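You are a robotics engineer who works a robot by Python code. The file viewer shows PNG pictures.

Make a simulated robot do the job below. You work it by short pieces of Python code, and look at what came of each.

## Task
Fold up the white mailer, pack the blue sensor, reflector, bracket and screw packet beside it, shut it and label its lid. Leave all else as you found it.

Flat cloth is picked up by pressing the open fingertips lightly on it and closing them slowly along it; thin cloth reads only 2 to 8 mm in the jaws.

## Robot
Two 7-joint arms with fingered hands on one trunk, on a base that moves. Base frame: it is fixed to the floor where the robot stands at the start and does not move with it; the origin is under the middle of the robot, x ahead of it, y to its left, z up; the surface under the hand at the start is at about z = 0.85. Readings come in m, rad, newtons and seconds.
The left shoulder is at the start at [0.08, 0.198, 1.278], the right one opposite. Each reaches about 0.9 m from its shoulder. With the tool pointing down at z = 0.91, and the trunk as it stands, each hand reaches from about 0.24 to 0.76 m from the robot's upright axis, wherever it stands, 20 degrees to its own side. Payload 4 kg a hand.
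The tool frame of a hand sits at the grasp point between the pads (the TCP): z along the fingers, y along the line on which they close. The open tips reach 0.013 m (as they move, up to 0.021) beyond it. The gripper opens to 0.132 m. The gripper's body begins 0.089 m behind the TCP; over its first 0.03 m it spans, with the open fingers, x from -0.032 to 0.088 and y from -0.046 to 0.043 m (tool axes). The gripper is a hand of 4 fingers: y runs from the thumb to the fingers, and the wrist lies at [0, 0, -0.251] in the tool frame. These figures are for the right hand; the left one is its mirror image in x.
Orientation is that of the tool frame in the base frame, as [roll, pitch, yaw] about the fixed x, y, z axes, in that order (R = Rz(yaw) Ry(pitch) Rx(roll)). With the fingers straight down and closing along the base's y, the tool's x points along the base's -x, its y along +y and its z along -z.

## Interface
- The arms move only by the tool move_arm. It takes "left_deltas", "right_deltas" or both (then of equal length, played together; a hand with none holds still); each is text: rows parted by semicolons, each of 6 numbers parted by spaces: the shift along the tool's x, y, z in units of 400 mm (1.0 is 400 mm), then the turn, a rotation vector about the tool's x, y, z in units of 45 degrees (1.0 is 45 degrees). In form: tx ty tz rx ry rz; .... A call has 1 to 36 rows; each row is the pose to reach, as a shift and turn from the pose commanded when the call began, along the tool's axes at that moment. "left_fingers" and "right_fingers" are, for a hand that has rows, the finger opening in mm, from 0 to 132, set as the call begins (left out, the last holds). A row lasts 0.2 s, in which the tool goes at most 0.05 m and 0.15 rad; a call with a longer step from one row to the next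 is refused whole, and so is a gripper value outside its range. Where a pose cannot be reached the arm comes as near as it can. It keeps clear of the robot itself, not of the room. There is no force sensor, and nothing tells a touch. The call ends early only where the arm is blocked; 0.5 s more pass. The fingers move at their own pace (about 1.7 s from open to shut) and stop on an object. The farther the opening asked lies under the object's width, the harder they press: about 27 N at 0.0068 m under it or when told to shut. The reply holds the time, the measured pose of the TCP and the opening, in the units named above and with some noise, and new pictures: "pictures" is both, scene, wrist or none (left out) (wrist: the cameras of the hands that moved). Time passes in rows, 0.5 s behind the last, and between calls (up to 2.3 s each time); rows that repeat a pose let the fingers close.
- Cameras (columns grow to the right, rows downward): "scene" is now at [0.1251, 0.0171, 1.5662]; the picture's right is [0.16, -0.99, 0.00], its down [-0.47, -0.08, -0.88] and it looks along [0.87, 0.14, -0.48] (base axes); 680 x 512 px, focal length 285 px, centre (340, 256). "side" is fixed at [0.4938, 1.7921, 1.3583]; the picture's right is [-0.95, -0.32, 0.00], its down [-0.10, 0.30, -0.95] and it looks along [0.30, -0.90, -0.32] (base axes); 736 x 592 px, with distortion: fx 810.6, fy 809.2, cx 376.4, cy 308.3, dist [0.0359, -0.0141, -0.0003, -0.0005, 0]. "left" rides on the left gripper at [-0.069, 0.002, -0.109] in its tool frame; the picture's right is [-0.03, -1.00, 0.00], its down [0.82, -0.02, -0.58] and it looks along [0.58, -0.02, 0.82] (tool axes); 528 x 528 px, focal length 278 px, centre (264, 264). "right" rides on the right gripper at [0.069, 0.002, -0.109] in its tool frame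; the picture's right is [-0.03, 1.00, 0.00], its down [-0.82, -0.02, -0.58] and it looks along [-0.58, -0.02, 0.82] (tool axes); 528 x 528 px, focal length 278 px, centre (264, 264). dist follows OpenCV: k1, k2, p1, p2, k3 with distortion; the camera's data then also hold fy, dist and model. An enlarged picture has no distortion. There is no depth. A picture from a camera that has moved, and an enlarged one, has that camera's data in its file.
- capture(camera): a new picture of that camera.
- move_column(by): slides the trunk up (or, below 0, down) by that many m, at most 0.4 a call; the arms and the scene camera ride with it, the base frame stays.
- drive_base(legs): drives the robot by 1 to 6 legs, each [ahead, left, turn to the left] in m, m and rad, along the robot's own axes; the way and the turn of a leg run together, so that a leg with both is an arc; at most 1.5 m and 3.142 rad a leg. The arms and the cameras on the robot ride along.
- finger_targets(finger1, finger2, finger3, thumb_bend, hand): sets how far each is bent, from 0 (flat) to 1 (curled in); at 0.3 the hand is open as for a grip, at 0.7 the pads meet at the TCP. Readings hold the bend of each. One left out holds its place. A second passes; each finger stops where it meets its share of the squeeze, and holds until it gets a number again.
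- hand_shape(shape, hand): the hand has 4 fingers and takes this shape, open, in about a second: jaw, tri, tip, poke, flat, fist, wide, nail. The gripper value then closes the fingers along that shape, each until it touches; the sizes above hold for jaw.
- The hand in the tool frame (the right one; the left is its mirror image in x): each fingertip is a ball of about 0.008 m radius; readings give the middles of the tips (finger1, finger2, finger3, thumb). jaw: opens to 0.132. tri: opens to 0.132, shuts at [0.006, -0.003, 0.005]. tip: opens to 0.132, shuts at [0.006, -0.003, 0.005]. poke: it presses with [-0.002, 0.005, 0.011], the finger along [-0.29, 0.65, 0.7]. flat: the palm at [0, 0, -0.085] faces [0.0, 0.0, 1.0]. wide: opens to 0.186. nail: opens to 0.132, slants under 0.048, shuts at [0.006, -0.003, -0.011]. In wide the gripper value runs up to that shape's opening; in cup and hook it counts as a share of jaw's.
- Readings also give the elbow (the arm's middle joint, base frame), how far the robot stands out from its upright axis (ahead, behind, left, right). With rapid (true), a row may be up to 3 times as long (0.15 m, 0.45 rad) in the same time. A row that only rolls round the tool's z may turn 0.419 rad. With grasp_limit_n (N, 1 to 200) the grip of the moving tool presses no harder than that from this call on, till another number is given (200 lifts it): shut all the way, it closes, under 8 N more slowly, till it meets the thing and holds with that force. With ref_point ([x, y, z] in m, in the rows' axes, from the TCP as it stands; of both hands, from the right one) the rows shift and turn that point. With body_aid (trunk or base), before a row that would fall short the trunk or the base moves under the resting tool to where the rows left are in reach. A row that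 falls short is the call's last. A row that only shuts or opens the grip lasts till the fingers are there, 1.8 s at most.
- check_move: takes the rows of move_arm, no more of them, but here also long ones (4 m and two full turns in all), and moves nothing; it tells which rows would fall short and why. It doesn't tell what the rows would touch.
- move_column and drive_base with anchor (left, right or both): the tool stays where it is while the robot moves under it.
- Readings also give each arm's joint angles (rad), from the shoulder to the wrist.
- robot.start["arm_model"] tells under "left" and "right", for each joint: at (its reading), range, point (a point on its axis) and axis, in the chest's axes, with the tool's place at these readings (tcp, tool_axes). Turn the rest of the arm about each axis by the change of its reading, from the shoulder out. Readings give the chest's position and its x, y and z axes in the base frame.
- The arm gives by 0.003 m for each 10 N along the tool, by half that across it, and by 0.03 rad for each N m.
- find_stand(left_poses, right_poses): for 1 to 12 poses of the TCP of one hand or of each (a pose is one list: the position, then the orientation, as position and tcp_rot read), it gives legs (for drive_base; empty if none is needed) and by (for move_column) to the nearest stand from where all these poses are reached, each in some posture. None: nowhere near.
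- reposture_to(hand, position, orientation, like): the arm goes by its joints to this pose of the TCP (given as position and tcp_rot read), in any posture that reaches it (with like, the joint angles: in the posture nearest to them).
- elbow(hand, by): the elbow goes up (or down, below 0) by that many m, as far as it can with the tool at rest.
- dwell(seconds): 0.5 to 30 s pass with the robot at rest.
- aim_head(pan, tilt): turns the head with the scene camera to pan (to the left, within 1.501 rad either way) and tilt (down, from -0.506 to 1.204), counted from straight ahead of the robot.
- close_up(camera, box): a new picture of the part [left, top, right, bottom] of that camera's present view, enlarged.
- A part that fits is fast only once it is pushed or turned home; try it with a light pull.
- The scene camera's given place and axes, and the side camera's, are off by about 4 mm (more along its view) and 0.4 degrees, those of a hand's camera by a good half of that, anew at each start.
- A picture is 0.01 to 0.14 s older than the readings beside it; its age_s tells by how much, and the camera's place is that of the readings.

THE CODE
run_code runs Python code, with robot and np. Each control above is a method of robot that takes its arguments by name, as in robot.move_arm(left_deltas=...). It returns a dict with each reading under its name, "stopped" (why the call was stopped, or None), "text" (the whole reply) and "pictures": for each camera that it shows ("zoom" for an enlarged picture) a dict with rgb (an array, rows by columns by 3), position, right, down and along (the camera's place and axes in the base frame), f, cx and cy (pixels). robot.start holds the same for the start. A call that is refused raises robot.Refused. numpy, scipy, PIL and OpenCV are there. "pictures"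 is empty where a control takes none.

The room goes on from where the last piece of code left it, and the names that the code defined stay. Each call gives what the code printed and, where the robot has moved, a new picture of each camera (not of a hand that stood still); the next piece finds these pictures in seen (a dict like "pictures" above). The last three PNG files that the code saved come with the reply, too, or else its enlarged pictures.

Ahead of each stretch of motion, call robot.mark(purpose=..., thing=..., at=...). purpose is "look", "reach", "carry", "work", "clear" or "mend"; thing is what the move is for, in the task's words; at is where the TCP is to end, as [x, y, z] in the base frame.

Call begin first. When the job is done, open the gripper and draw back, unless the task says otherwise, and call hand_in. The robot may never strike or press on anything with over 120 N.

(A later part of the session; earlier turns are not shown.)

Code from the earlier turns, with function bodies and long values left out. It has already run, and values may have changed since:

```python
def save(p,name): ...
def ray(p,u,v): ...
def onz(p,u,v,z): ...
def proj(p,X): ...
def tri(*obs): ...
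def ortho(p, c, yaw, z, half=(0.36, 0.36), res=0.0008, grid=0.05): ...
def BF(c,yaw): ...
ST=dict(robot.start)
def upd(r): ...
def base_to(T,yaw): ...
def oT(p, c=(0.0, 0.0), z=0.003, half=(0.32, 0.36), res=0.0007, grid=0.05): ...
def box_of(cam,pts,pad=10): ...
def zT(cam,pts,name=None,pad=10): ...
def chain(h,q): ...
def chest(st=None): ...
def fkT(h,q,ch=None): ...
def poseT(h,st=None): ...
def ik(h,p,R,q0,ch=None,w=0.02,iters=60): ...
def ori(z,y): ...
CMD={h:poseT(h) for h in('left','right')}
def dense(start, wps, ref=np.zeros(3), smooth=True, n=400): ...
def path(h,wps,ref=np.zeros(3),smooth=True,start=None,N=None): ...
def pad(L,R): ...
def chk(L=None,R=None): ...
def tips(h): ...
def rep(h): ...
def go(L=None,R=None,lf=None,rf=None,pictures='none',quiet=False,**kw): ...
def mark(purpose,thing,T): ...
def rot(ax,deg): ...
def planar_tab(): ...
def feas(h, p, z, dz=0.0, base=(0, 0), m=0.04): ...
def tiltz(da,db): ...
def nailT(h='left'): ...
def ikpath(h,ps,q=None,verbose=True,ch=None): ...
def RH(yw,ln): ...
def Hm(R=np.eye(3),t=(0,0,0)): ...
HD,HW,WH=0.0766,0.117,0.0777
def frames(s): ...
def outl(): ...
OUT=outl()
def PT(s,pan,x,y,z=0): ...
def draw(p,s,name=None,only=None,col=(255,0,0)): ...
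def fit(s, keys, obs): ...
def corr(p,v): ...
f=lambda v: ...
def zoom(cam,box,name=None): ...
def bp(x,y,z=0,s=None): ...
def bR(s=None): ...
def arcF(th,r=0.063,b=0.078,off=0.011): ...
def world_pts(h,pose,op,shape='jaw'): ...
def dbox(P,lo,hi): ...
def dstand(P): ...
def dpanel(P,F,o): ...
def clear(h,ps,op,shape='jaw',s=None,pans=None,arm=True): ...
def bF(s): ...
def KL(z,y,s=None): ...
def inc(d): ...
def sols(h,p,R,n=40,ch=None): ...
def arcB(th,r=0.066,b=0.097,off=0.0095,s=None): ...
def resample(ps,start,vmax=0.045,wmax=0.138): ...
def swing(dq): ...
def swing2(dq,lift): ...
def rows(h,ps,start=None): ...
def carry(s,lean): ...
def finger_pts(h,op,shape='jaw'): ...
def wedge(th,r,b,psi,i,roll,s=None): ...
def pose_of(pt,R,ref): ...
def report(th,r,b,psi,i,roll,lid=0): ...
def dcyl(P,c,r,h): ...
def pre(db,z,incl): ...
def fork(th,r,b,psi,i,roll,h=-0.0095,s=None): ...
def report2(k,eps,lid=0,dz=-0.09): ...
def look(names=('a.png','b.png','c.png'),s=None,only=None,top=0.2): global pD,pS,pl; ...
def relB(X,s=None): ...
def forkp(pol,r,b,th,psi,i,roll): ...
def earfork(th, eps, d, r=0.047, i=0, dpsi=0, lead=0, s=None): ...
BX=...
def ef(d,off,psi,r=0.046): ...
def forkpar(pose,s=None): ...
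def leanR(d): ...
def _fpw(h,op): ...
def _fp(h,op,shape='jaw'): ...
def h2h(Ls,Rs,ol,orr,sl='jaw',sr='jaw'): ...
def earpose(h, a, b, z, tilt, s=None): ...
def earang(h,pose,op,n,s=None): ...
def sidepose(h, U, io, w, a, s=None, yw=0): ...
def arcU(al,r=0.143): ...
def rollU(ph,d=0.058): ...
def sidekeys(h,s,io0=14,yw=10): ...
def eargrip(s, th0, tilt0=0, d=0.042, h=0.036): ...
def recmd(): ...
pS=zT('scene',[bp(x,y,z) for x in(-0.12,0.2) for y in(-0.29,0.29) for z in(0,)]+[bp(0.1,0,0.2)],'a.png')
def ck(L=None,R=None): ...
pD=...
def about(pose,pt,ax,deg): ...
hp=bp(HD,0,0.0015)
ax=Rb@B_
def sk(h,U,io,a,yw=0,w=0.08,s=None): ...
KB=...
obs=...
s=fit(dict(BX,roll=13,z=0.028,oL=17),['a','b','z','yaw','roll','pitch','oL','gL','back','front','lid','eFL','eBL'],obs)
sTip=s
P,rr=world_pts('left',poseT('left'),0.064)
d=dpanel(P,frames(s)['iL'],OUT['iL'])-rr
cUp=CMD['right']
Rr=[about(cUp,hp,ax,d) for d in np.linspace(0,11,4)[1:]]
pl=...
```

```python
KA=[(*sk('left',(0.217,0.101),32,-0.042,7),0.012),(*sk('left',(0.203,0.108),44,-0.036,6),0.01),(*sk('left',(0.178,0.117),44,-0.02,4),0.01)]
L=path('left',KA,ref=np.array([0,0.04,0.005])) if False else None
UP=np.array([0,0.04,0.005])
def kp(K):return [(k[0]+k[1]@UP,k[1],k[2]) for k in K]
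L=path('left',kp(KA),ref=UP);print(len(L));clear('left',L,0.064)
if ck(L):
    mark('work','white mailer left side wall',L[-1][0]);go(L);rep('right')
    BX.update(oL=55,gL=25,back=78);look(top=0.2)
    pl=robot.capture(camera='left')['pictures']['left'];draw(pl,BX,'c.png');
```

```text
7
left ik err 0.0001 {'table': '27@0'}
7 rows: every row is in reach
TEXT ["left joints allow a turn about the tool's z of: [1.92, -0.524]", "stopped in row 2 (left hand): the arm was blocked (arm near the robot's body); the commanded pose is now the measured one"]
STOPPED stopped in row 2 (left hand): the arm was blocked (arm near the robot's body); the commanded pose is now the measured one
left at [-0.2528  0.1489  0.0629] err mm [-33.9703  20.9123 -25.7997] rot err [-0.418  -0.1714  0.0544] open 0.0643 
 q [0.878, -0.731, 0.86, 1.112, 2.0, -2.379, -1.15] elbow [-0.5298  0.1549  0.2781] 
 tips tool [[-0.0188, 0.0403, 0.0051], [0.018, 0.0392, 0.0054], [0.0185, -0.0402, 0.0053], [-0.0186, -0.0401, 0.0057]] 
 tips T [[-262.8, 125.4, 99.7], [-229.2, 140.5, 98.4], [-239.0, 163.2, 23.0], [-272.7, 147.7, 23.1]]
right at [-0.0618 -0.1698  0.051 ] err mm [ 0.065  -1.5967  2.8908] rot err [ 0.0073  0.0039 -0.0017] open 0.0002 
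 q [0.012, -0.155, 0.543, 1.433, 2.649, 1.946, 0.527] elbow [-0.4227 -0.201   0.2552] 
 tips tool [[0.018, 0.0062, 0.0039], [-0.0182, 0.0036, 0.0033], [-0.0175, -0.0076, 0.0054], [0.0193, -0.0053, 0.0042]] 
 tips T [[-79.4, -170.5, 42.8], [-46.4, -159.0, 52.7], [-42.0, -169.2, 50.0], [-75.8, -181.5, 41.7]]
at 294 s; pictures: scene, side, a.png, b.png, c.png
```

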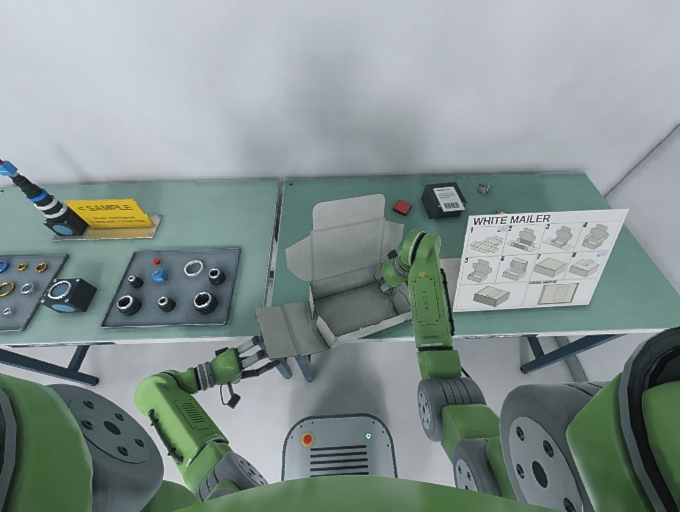

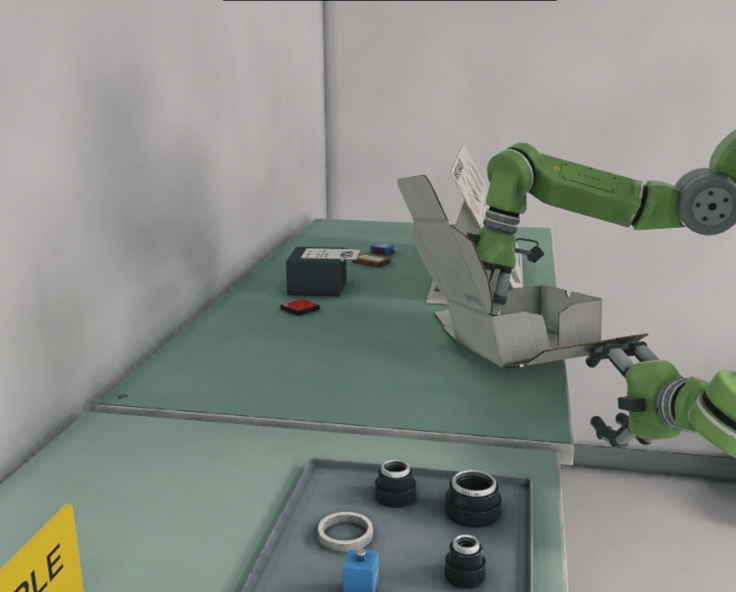

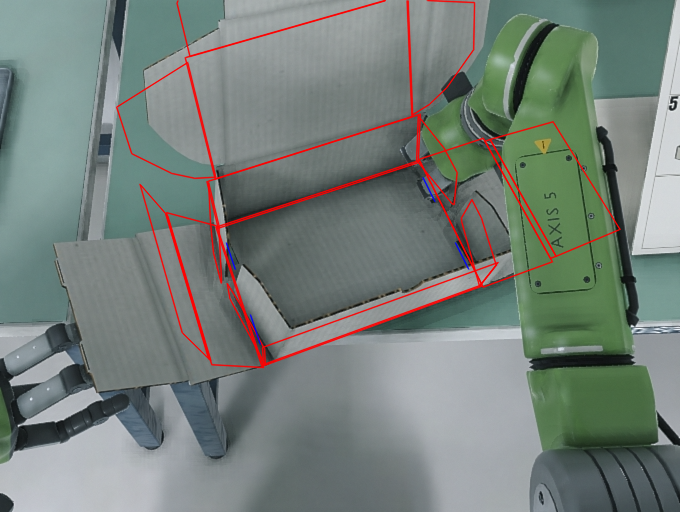

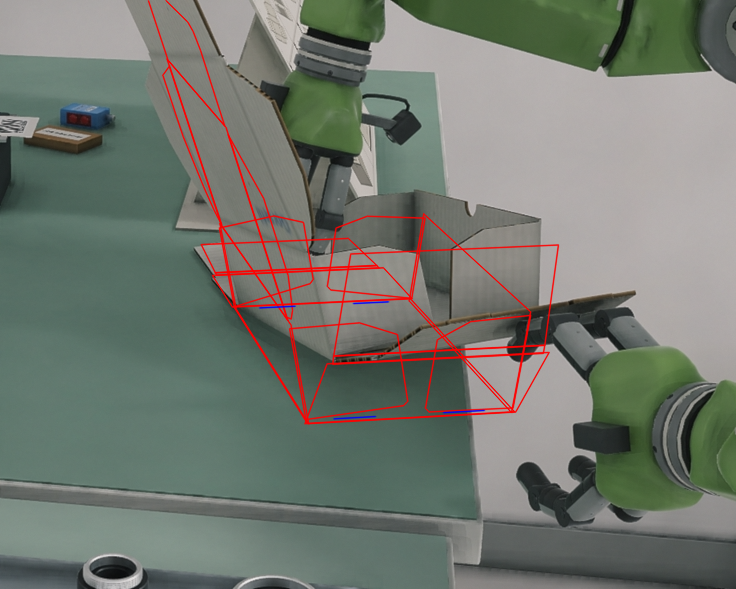

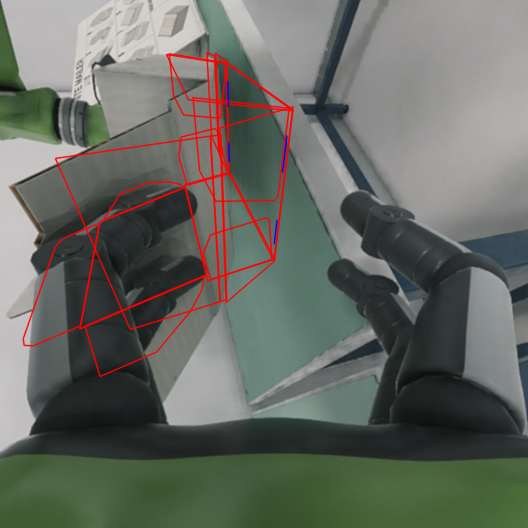

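```python
cR=CMD['right'];pR0=poseT('right');pL0=poseT('left')
mark('mend','white mailer left side wall',pL0[0])
r=upd(robot.drive_base(legs=[[-0.06,0,0]],anchor='both'));print(r['stopped'],ST['robot x, y, heading'])
print(poseT('right')[0]-pR0[0],poseT('left')[0]-pL0[0]);recmd();rep('left');rep('right')
L=path('left',kp(KA),ref=UP);Q=ikpath('left',L);ck(L+resample([sk('left',(0.14,0.128),42,0.0),sk('left',rollU(25),40,0.004),sk('left',rollU(50),45,0.004)]+KB[4:],L[-1],0.02))
```

```text
None [0.1621, 0.5521, 0.161]
[ 0.0004 -0.0009  0.0009] [0.0005 0.     0.    ]
left at [-0.2523  0.1489  0.0629] err mm [-1.5 -1.5  2. ] rot err [0. 0. 0.] open 0.0643 
 q [0.703, -0.569, 0.796, 1.052, 1.929, -2.15, -1.194] elbow [-0.5675  0.1821  0.2666] 
 tips tool [[-0.0188, 0.0403, 0.0051], [0.0181, 0.0408, 0.0054], [0.0185, -0.0402, 0.0053], [-0.0186, -0.0401, 0.0057]] 
 tips T [[-262.2, 125.3, 99.6], [-228.4, 140.0, 99.9], [-238.5, 163.3, 23.0], [-272.2, 147.8, 23.1]]
right at [-0.0614 -0.1707  0.0519] err mm [-1.5 -1.5  2. ] rot err [0. 0. 0.] open 0.0002 
 q [0.01, 0.07, 0.473, 1.232, 2.683, 1.88, 0.555] elbow [-0.4273 -0.2017  0.2703] 
 tips tool [[0.018, 0.0062, 0.0039], [-0.0182, 0.0036, 0.0033], [-0.018, -0.0083, 0.0056], [0.0193, -0.0053, 0.0042]] 
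 tips T [[-79.0, -171.4, 43.7], [-46.0, -159.9, 53.6], [-40.8, -170.5, 50.8], [-75.4, -182.4, 42.6]]
max err 0.0001 
 min [ 0.36 -0.73  0.84  1.14  1.45 -2.1  -1.14] 
 max [ 0.67 -0.62  0.98  1.35  1.8  -1.97 -0.88] 
 end [ 0.36 -0.67  0.98  1.31  1.45 -1.97 -0.88]
19 rows: every row is in reach
at 296 s; pictures: scene, side
```

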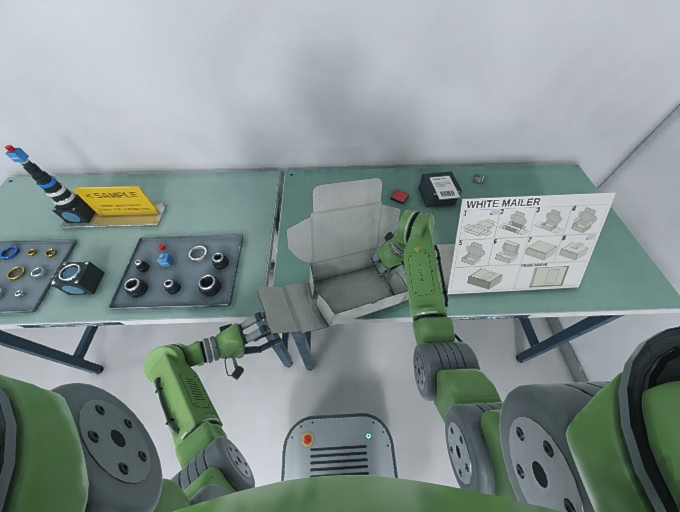

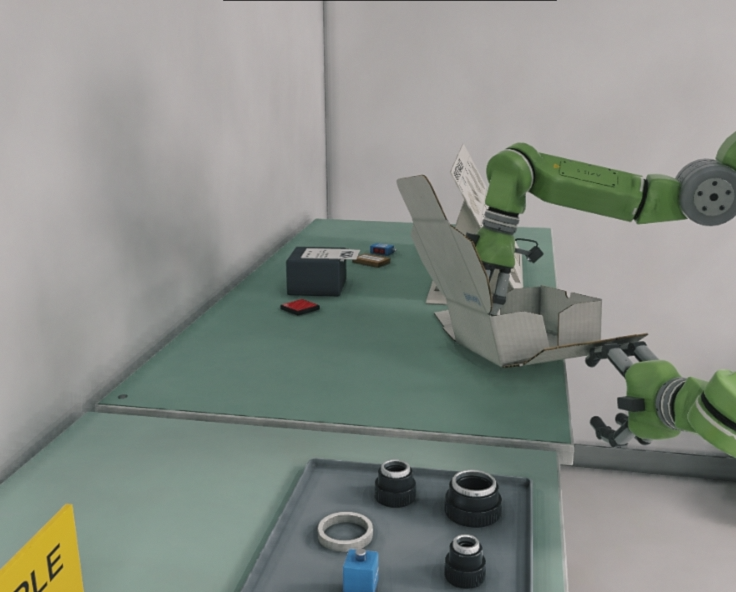

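```python
mark('work','white mailer left side wall',L[-1][0]);go(L);rep('right')
look(top=0.2)
pl=robot.capture(camera='left')['pictures']['left'];draw(pl,BX,'c.png');
```

```text
TEXT ["left joints allow a turn about the tool's z of: [2.269, -0.524]"]
left at [-0.2193  0.1263  0.0893] err mm [-0.5069 -1.6562  0.6003] rot err [-0.0018  0.0025  0.0049] open 0.0643 
 q [0.36, -0.686, 0.988, 1.332, 1.447, -1.963, -0.874] elbow [-0.5768  0.1881  0.2808] 
 tips tool [[-0.0188, 0.0403, 0.0051], [0.0181, 0.0408, 0.0054], [0.0185, -0.0402, 0.0053], [-0.0186, -0.0401, 0.0057]] 
 tips T [[-225.3, 90.0, 114.8], [-190.7, 102.9, 114.9], [-210.9, 155.4, 56.6], [-245.3, 141.7, 56.5]]
right at [-0.0616 -0.1709  0.0522] err mm [-1.7463 -1.7633  2.3   ] rot err [-0.0009 -0.0004 -0.0033] open 0.0002 
 q [0.01, 0.068, 0.473, 1.234, 2.683, 1.878, 0.559] elbow [-0.4273 -0.2017  0.2703] 
 tips tool [[0.018, 0.0062, 0.0039], [-0.0182, 0.0036, 0.0033], [-0.0179, -0.0078, 0.0065], [0.0185, -0.0045, 0.0042]] 
 tips T [[-79.2, -171.6, 44.0], [-46.2, -160.2, 53.9], [-41.2, -170.3, 50.3], [-75.3, -181.5, 43.2]]
at 298 s; pictures: scene, left, side, a.png, b.png, c.png
```

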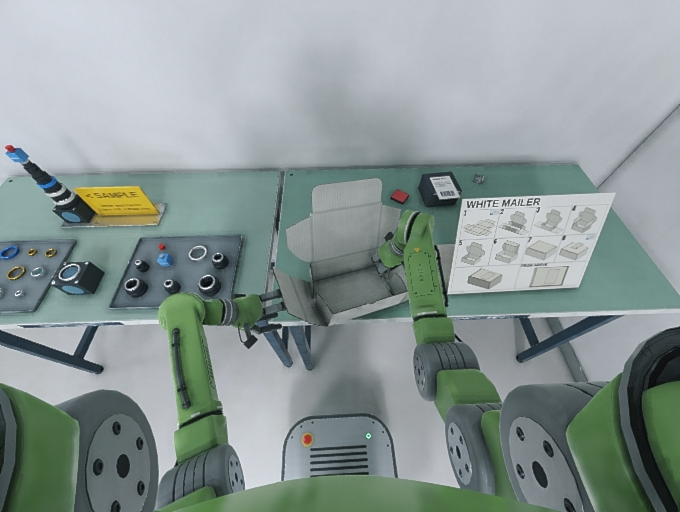

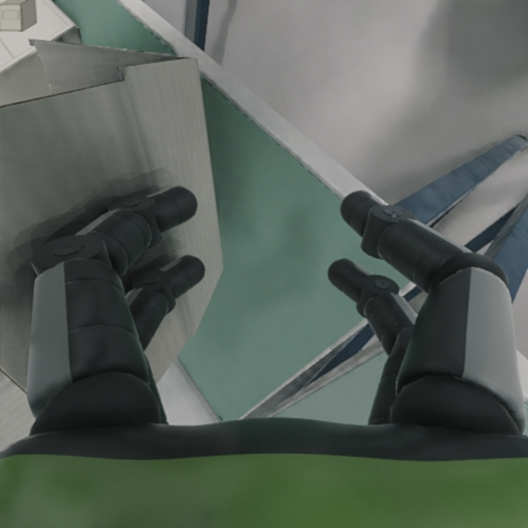

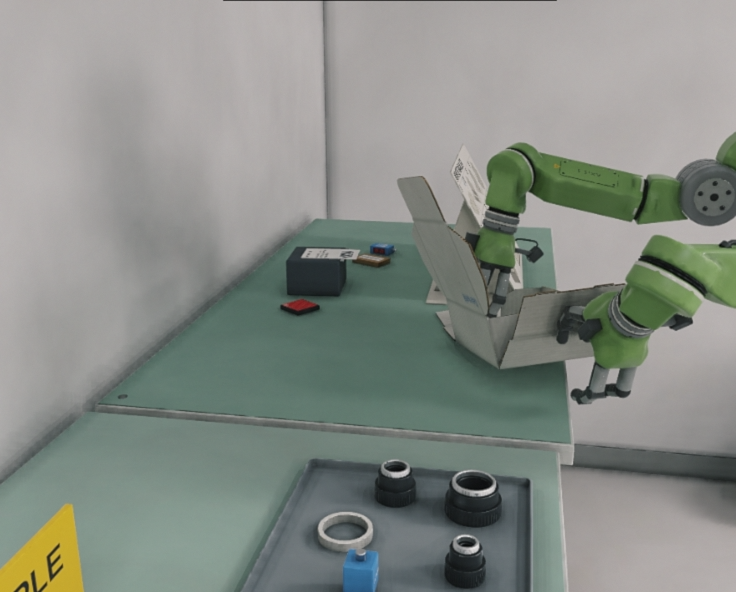

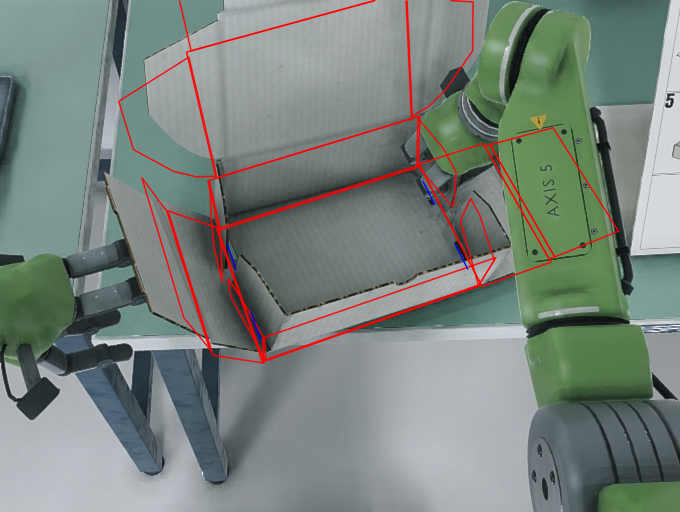

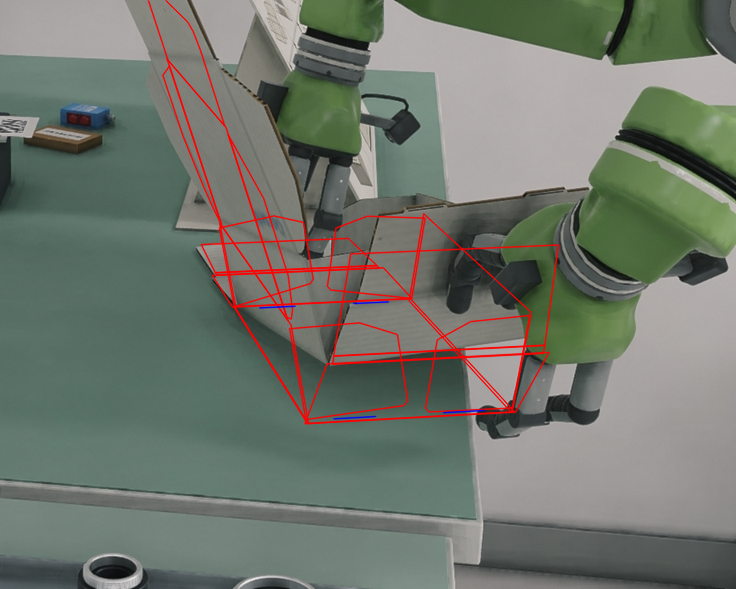

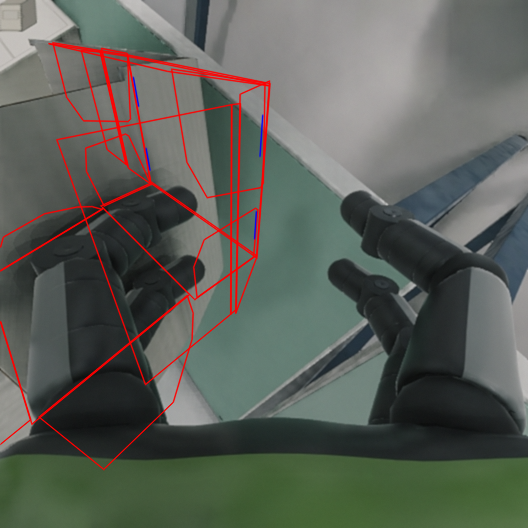

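```python
pS=zT('scene',[bp(x,y,z) for x in(-0.1,0.12) for y in(-0.13,0.22) for z in(0,0.17)],'a.png');save(pD,'b.png');save(pl,'c.png')
```

```text
at 298 s; pictures: a.png, b.png, c.png
```

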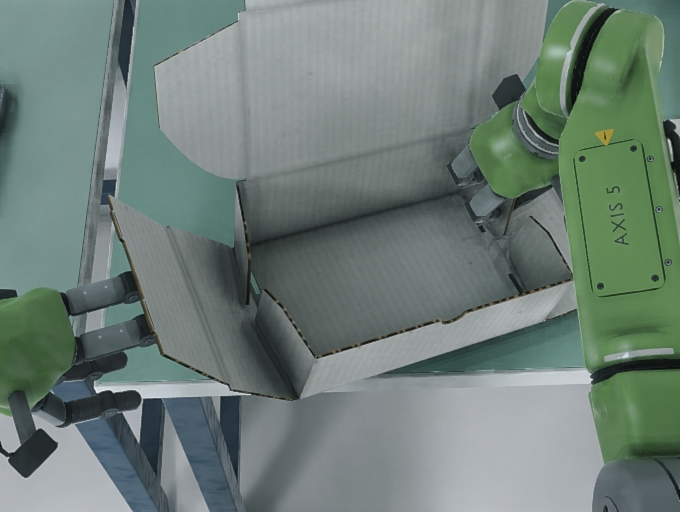

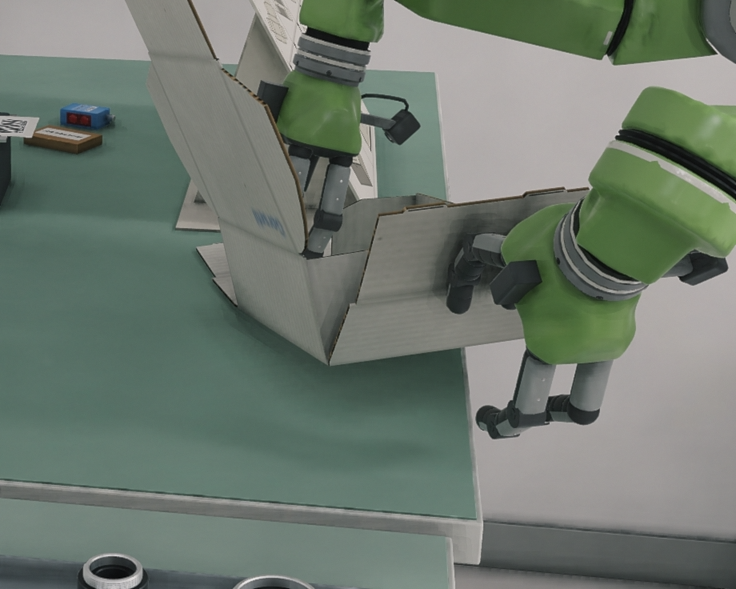

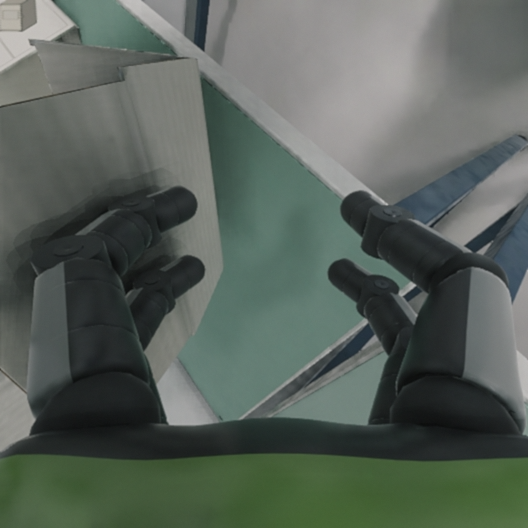

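```python
obs=[(pS,109,196,'iL',0.078,-0.0705,0),(pS,162,354,'iL',0.078,0.0705,0),(pS,168,226,'oL',0.079,-0.078),(pS,231,391,'oL',0.079,0.078,0),(pS,154,67,'fL',0.07,-0.118),(pS,316,357,'front',0.0777,-0.115,0),(pS,573,278,'front',0.0777,0.115,0),(pS,238,181,'back',0.0777,0.115,0),(pS,298,398,'base',-0.0766,0.117,0),(pS,265,289,'eFL',0.0723,0.058,0),(pS,248,304,'eBL',0.0723,-0.006,0),
(pD,378,215,'iL',0.078,-0.0705,0),(pD,329,364,'base',0.0766,0.117,0),(pD,415,194,'front',0.0777,0.115,0),(pD,308,258,'back',0.0777,0.115,0),(pD,238,306,'base',0.0766,-0.117,0),(pD,350,304,'oL',0.079,-0.078,0),
(pl,123,67,'oL',0.079,0.078,0),(pl,197,59,'base',-0.0766,0.117,0),(pl,29,39,'front',0.0777,-0.115,0),(pl,222,268,'base',0.0766,0.117,0)]
s=fit(dict(sTip,oL=45,back=80),['a','b','z','yaw','roll','pitch','oL','gL','back','front','lid','eFL','eBL'],obs)
sTip=s
for n,x in(('oL',0),('oL',0.079),('iL',0.078)):print(n,x,relB(PT(s,n,x,0.0)))
print([PT(s,'base',x,y).round(4) for x in(-HD,HD) for y in(-HW,HW)])
P,rr=world_pts('left',poseT('left'),0.064);d=dpanel(P,frames(s)['iL'],OUT['iL'])-rr;print(np.round(d[:48].reshape(12,4)[:,[0,2]].T*1000));print(relB(tips('left')))
draw(pS,s,'a.png');draw(pD,s,'b.png');
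```

```text
{'a': -0.1447, 'b': -0.0682, 'z': 0.0314, 'yaw': 19.4826, 'roll': 10.6394, 'pitch': 3.409, 'oL': 41.041, 'gL': 12.7469, 'back': 82.7193, 'front': 83.8946, 'lid': -12.3638, 'eFL': 81.201, 'eBL': 78.6887} res mm [1.7 0.5 1.1 0.4 0.2 0.3 1.7 1.4 0.8 0.5 1.4 2.2 1.3 1.  2.1 0.8 1.8 1.5 0.3 1.2 1.1]
oL 0 [-0.0115  0.1153  0.053 ]
oL 0.079 [-0.0105  0.1644  0.1148]
iL 0.078 [-0.0081  0.201   0.1909]
[array([-0.1782, -0.2029,  0.0142]), array([-0.2549,  0.0139,  0.0574]), array([-0.0346, -0.1503,  0.0053]), array([-0.1113,  0.0665,  0.0485])]
[[33. 25. 16.  8. -1. -1. -2. -2. -3. -1.  1.  2.]
 [34. 25. 17.  8. -0. -1. -1. -2. -2. -1.  1.  3.]]
[[-0.0373  0.1753  0.1148]
 [-0.0004  0.1775  0.1149]
 [-0.0044  0.2336  0.0566]
 [-0.0414  0.2305  0.0565]]
at 298 s; pictures: a.png, b.png
```

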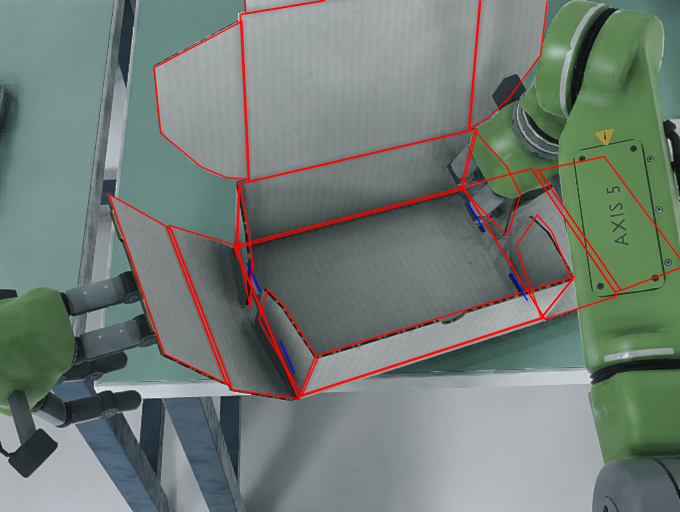

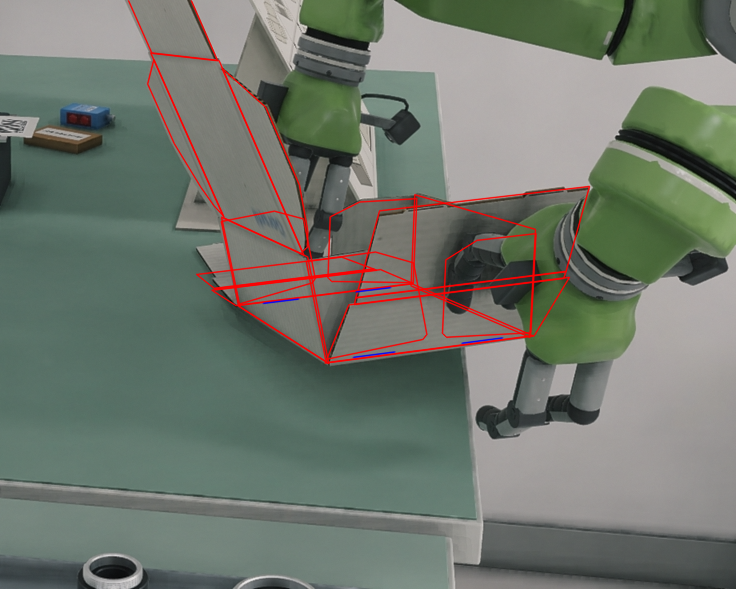

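```python
BX.update(a=-0.1447,b=-0.068,yaw=19.5);Rb=bR(BX);offL=np.array([0.001,0.0015,-0.001])
KA=[(*sk('left',(0.15,0.124),42,-0.003,1),0.01),(*sk('left',(0.12,0.129),38,0.006,0),0.01)]
L=path('left',kp(KA),ref=UP);print(len(L));clear('left',L,0.064,s=sTip,pans=['fL','lid','base','front'])
if ck(L):
    mark('work','white mailer left side wall',L[-1][0]);go(L);rep('right')
    pS=zT('scene',[bp(x,y,z) for x in(-0.1,0.12) for y in(-0.13,0.22) for z in(0,0.17)],'a.png')
    pD=zT('side',[bp(x,y,z) for x in(-0.13,0.2) for y in(-0.15,0.2) for z in(0,0.2)],'b.png')
    pl=robot.capture(camera='left')['pictures']['left'];save(pl,'c.png');
```

```text
7
left ik err 0.0002 {}
7 rows: every row is in reach
TEXT ["left joints allow a turn about the tool's z of: [2.269, -1.222]"]
left at [-0.1907  0.073   0.1015] err mm [-3.0964 -2.5155  1.9421] rot err [-0.0019 -0.0007  0.0016] open 0.064 
 q [0.216, -0.602, 0.944, 1.281, 1.471, -1.812, -0.887] elbow [-0.5594  0.1949  0.2757] 
 tips tool [[-0.0179, 0.0395, 0.0053], [0.0181, 0.0408, 0.0054], [0.0185, -0.0402, 0.0053], [-0.0186, -0.0401, 0.0057]] 
 tips T [[-198.1, 40.2, 129.4], [-163.9, 51.5, 130.4], [-180.2, 98.6, 66.5], [-215.0, 85.8, 66.4]]
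right at [-0.0618 -0.1711  0.0521] err mm [-1.8776 -1.9443  2.2   ] rot err [-0.0027 -0.0012 -0.0018] open 0.0002 
 q [0.01, 0.066, 0.473, 1.236, 2.681, 1.878, 0.559] elbow [-0.4273 -0.2017  0.2703] 
 tips tool [[0.018, 0.0062, 0.0039], [-0.0182, 0.0036, 0.0033], [-0.0186, -0.0082, 0.0048], [0.0178, -0.0064, 0.0046]] 
 tips T [[-79.4, -171.8, 43.9], [-46.4, -160.4, 53.8], [-40.9, -170.8, 52.0], [-73.9, -183.2, 42.8]]
at 300 s; pictures: scene, left, side, a.png, b.png, c.png
```

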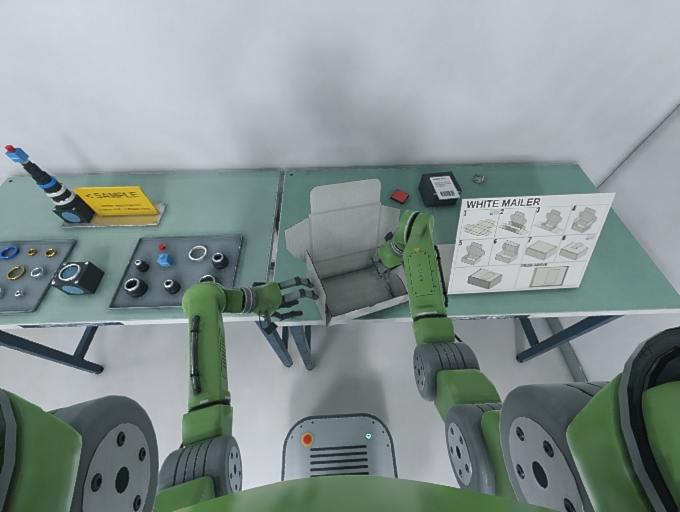

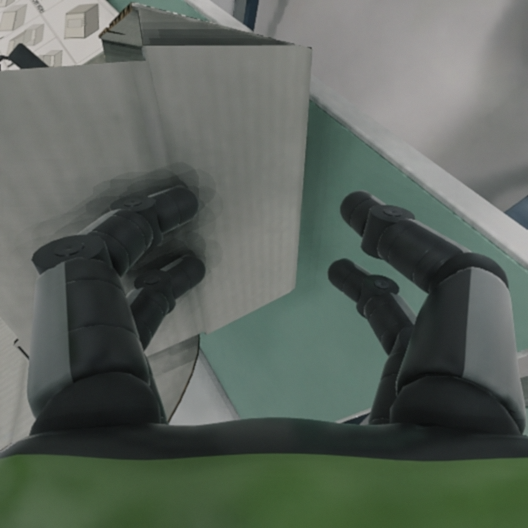

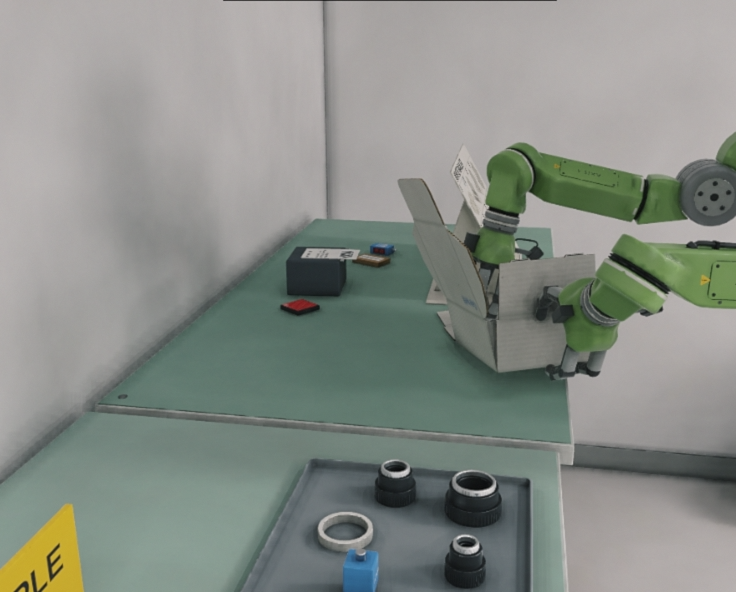

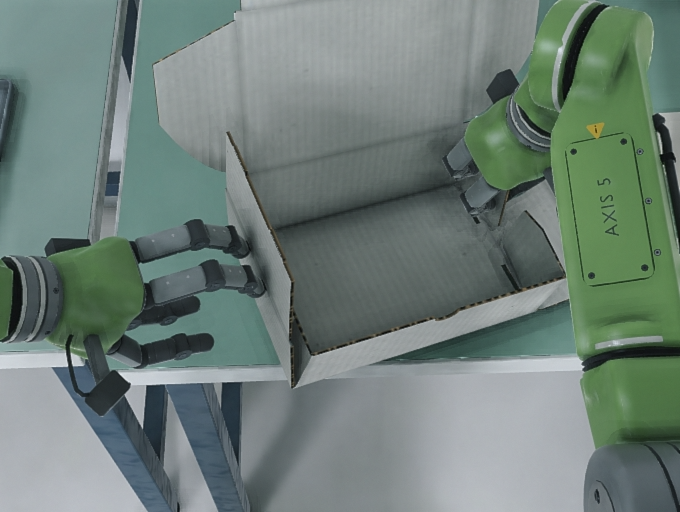

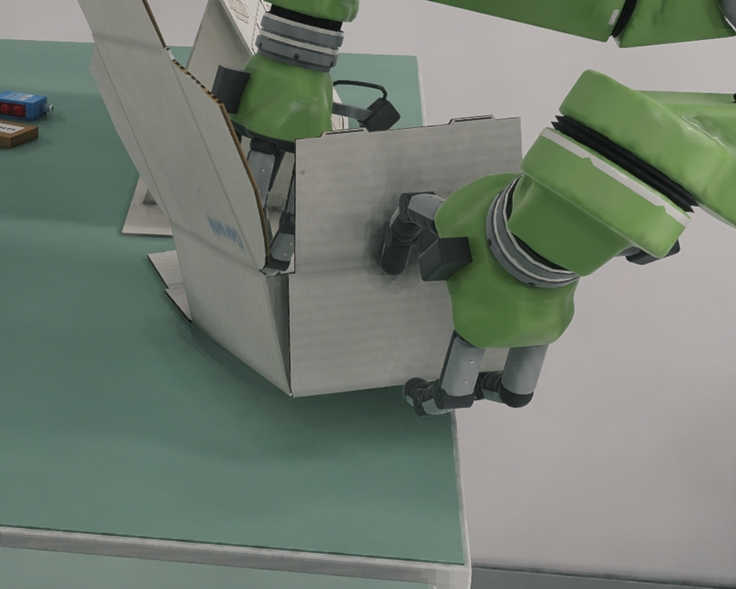

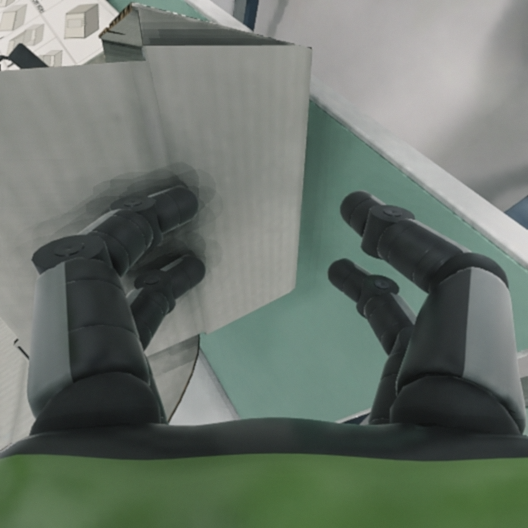

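```python
obs=[(pS,228,132,'iL',0.078,-0.0705,0),(pS,292,281,'iL',0.078,0.0705,0),(pS,293,316,'oL',0.079,0.078,0),(pS,154,64,'fL',0.07,-0.118),(pS,312,354,'front',0.0777,-0.115,0),(pS,565,276,'front',0.0777,0.115,0),(pS,293,388,'base',-0.0766,0.117,0),
(pD,296,140,'iL',0.078,-0.0705,0),(pD,520,118,'iL',0.078,0.0705,0),(pD,292,396,'base',0.0766,0.117,0),(pD,270,275,'back',0.0777,0.115,0),(pD,191,321,'base',0.0766,-0.117,0),(pD,289,274,'oL',0.079,-0.078,0),
(pl,143,46,'oL',0.079,0.078,0),(pl,311,46,'base',-0.0766,0.117,0),(pl,132,4,'front',0.0777,-0.115,0),(pl,296,289,'base',0.0766,0.117,0),(pl,206,334,'oL',0.079,-0.078,0)]
s=fit(dict(sTip,oL=80,gL=5),['a','b','z','yaw','roll','pitch','oL','gL','back','front','lid'],obs)
sTip=s
for n,x in(('oL',0),('oL',0.079),('iL',0.078)):print(n,x,relB(PT(s,n,x,0.0)))
print([PT(s,'base',x,y).round(4) for x in(-HD,HD) for y in(-HW,HW)]);print(relB(tips('left')))
draw(pS,s,'a.png');draw(pD,s,'b.png');
```

```text
{'a': -0.1429, 'b': -0.0671, 'z': 0.0268, 'yaw': 18.6775, 'roll': 9.4111, 'pitch': 3.0303, 'oL': 86.0752, 'gL': -4.1437, 'back': 85.25, 'front': 80.4153, 'lid': -18.4024} res mm [ 3.2  3.3 19.4  1.5  1.3  1.6  3.2  2.8  2.5  3.   0.2  2.1  4.8  2.5  1.4  1.1  0.7  2. ]
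oL 0 [0.0037 0.1157 0.0459]
oL 0.079 [0.0077 0.1081 0.1244]
iL 0.078 [0.0121 0.1061 0.2088]
[array([-0.1782, -0.2015,  0.0116]), array([-0.2521,  0.0172,  0.0499]), array([-0.0337, -0.1513,  0.0036]), array([-0.1076,  0.0674,  0.0419])]
[[-0.0142  0.1198  0.1294]
 [ 0.0218  0.119   0.1304]
 [ 0.0222  0.1688  0.0665]
 [-0.0149  0.1684  0.0664]]
at 300 s; pictures: a.png, b.png
```

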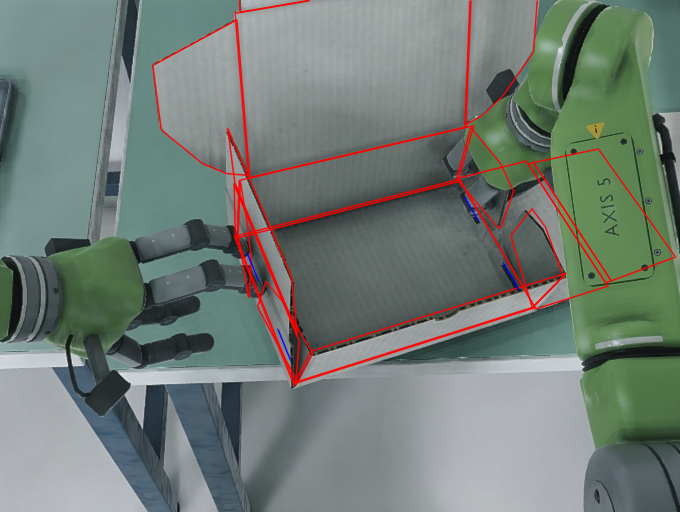

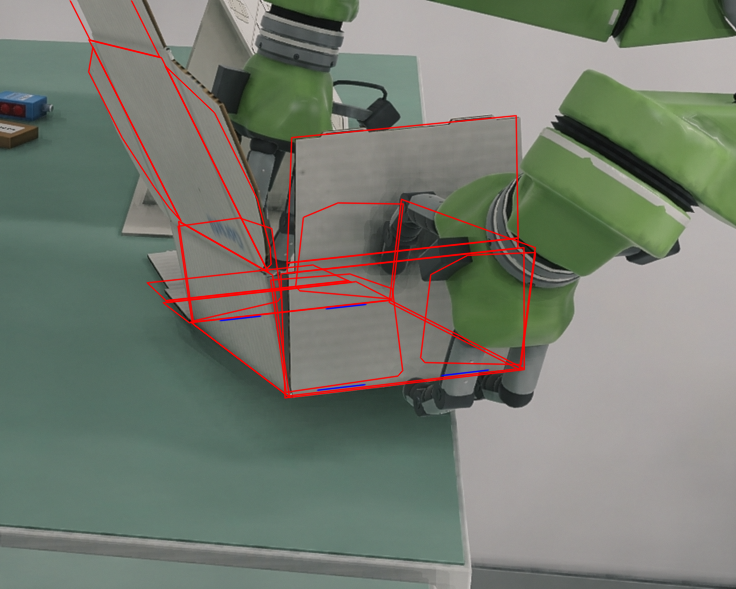

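```python
BX.update(a=-0.142,b=-0.068,yaw=18.7);Rb=bR(BX);offL=np.array([0.002,0.002,-0.002])
KA=[(*sk('left',(0.121,0.148),38,0.002),0.012),(*sk('left',(0.108,0.162),38,0.002),0.01),(*sk('left',(0.085,0.152),39,0.002),0.008),(*sk('left',(0.066,0.130),48,0.001),0.008)]
L=path('left',kp(KA),ref=UP);print(len(L));clear('left',L,0.064,s=sTip,pans=['fL','lid','base','front'])
c0=CMD['right'];Rr=[about(c0,hp,ax,-d) for d in(2.5,5,7)];Rr=[(p-[0,0,0.0007*(i+1)],R) for i,(p,R) in enumerate(Rr)]
def look3(top=0.17,y=(-0.13,0.2),cam='left',s=None):
    global pS,pD,pl
    pS=zT('scene',[bp(x,y_,z) for x in(-0.1,0.12) for y_ in y for z in(0,top)]);pD=zT('side',[bp(x,y_,z) for x in(-0.13,0.2) for y_ in(-0.15,0.2) for z in(0,top)]);pl=robot.capture(camera=cam)['pictures'][cam]
    for p,n in((pS,'a.png'),(pD,'b.png'),(pl,'c.png')):
        draw(p,s,n) if s else save(p,n)
if ck(L,Rr):
    mark('work','white mailer left inner wall',L[-1][0]);go(L,Rr);look3()
```

```text
11
left ik err 0.0002 {'base': '20@10'}
11 rows: every row is in reach
TEXT ["left joints allow a turn about the tool's z of: [2.443, -3.84]", "right joints allow a turn about the tool's z of: [2.269, -3.491]"]
left at [-0.1714  0.0263  0.1072] err mm [-0.5819 -1.8145  2.2495] rot err [-0.0049 -0.0059 -0.0005] open 0.0655 
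 q [-0.026, -0.548, 0.998, 1.274, 1.225, -1.745, -0.67] elbow [-0.5352  0.1942  0.284 ] 
 tips tool [[-0.0184, 0.0402, 0.0055], [0.0182, 0.0425, 0.0046], [0.0185, -0.0402, 0.0053], [-0.0186, -0.0401, 0.0057]] 
 tips T [[-178.2, -11.2, 130.2], [-143.2, -0.5, 132.5], [-162.1, 57.1, 76.3], [-197.2, 44.9, 75.9]]
right at [-0.0676 -0.1723  0.0454] err mm [-2.3273 -1.4478  1.7796] rot err [-0.0001  0.0047 -0.003 ] open 0.0002 
 q [0.037, -0.031, 0.454, 1.347, 2.798, 1.726, 0.593] elbow [-0.4575 -0.2012  0.255 ] 
 tips tool [[0.0178, 0.0069, 0.0048], [-0.0185, 0.0048, 0.005], [-0.0184, -0.0073, 0.0049], [0.0181, -0.0058, 0.0037]] 
 tips T [[-84.0, -171.8, 34.5], [-52.2, -160.2, 47.7], [-47.4, -171.2, 47.5], [-79.5, -183.6, 35.1]]
at 302 s; pictures: scene, right, left, side, a.png, b.png, c.png
```

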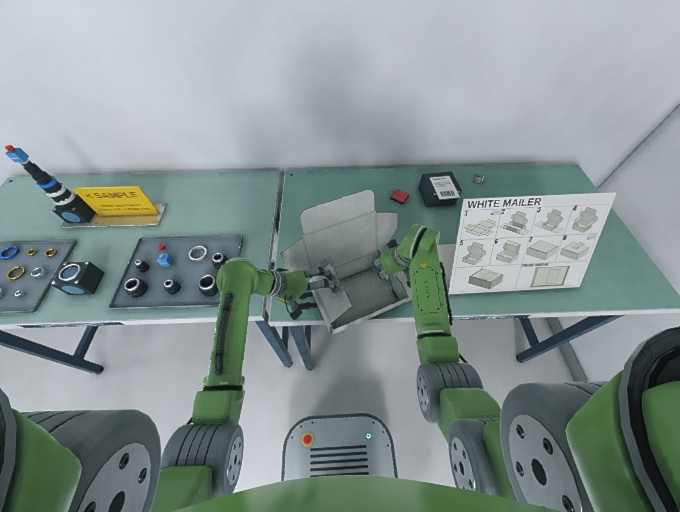

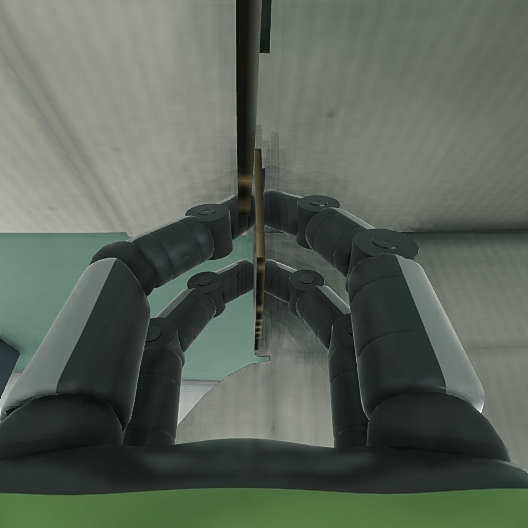

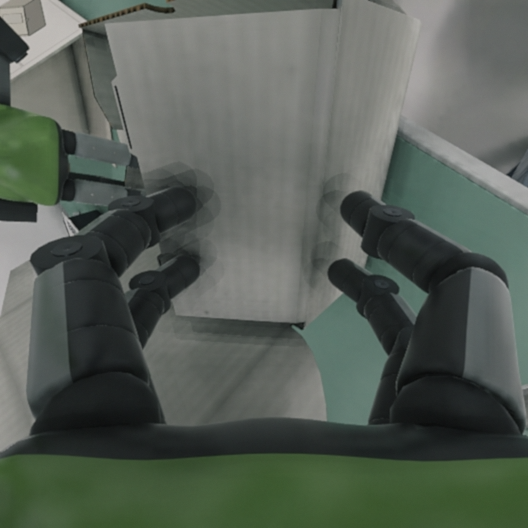

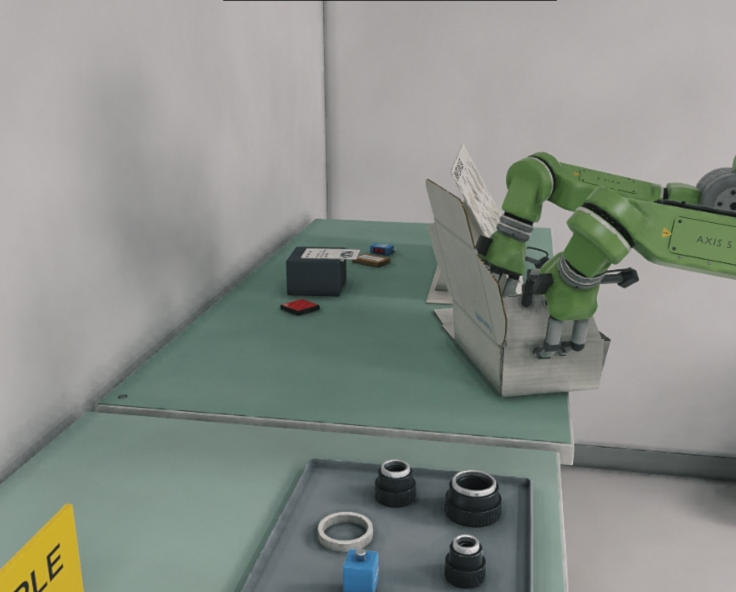

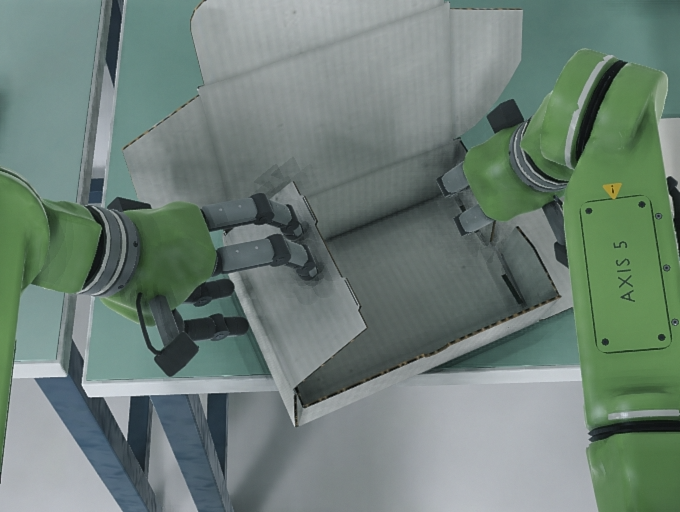

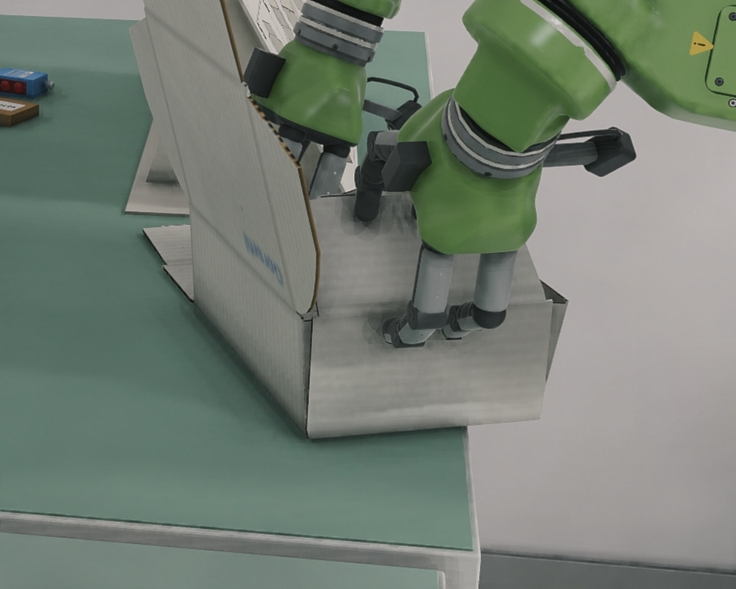

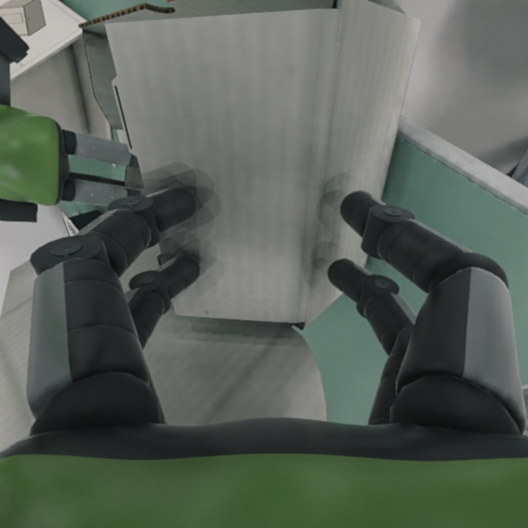

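```python
obs=[(pS,292,181,'iL',0.078,-0.0705,-0.0015),(pS,366,328,'iL',0.078,0.0705,-0.0015),(pS,123,149,'fL',0.07,-0.118),(pS,522,10,'fR',0.07,0.118),(pS,300,404,'front',0.0777,-0.115,0),(pS,559,296,'front',0.0777,0.115,0),(pS,297,425,'base',-0.0766,0.117,0),(pS,502,275,'base',-0.025,-0.1118),(pS,521,303,'base',-0.056,-0.1118),
(pD,309,437,'base',0.0766,0.117,0),(pD,541,418,'base',-0.0766,0.117,0),(pD,305,319,'back',0.0777,0.115,0),(pD,194,301,'base',0.0766,-0.117,0),(pD,568,301,'front',0.0777,-0.115,0),(pD,552,300,'oL',0.079,0.078,0),(pD,311,316,'oL',0.079,-0.078,0),
(pl,106,23,'iL',0.078,0.0705,-0.0015),(pl,176,314,'iL',0.078,-0.0705,-0.0015),(pl,420,19,'base',-0.0766,0.117,0),(pl,304,324,'oL',0.079,-0.078,-0.0015)]
s=fit(dict(BX,oL=90,gL=25,iL=25,back=86,yaw=24),['a','b','z','yaw','roll','oL','gL','iL','back','front','lid'],obs)
print([PT(s,'base',x,y).round(4) for x in(-HD,HD) for y in(-HW,HW)]);print(relB(tips('left'),s))
draw(pS,s,'a.png');draw(pD,s,'b.png');draw(pl,s,'c.png');
```

```text
{'a': -0.1468, 'b': -0.0772, 'z': 0.002, 'yaw': 20.8082, 'roll': -0.2387, 'oL': 92.0583, 'gL': -31.0154, 'iL': 84.2751, 'back': 87.2406, 'front': 80.5786, 'lid': -14.261} res mm [1.2 1.4 0.3 0.3 2.3 1.2 1.2 2.4 1.2 2.3 2.5 0.2 1.5 1.3 2.4 1.6 4.  1.7 5.1 2.1]
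[array([-0.1769, -0.2138,  0.0025]), array([-0.26  ,  0.005 ,  0.0015]), array([-0.0337, -0.1594,  0.0025]), array([-0.1168,  0.0594,  0.0015])]
[[-0.0059  0.0728  0.1302]
 [ 0.0306  0.0704  0.1325]
 [ 0.0334  0.1309  0.0763]
 [-0.0037  0.132   0.0759]]
at 302 s; pictures: a.png, b.png, c.png
```

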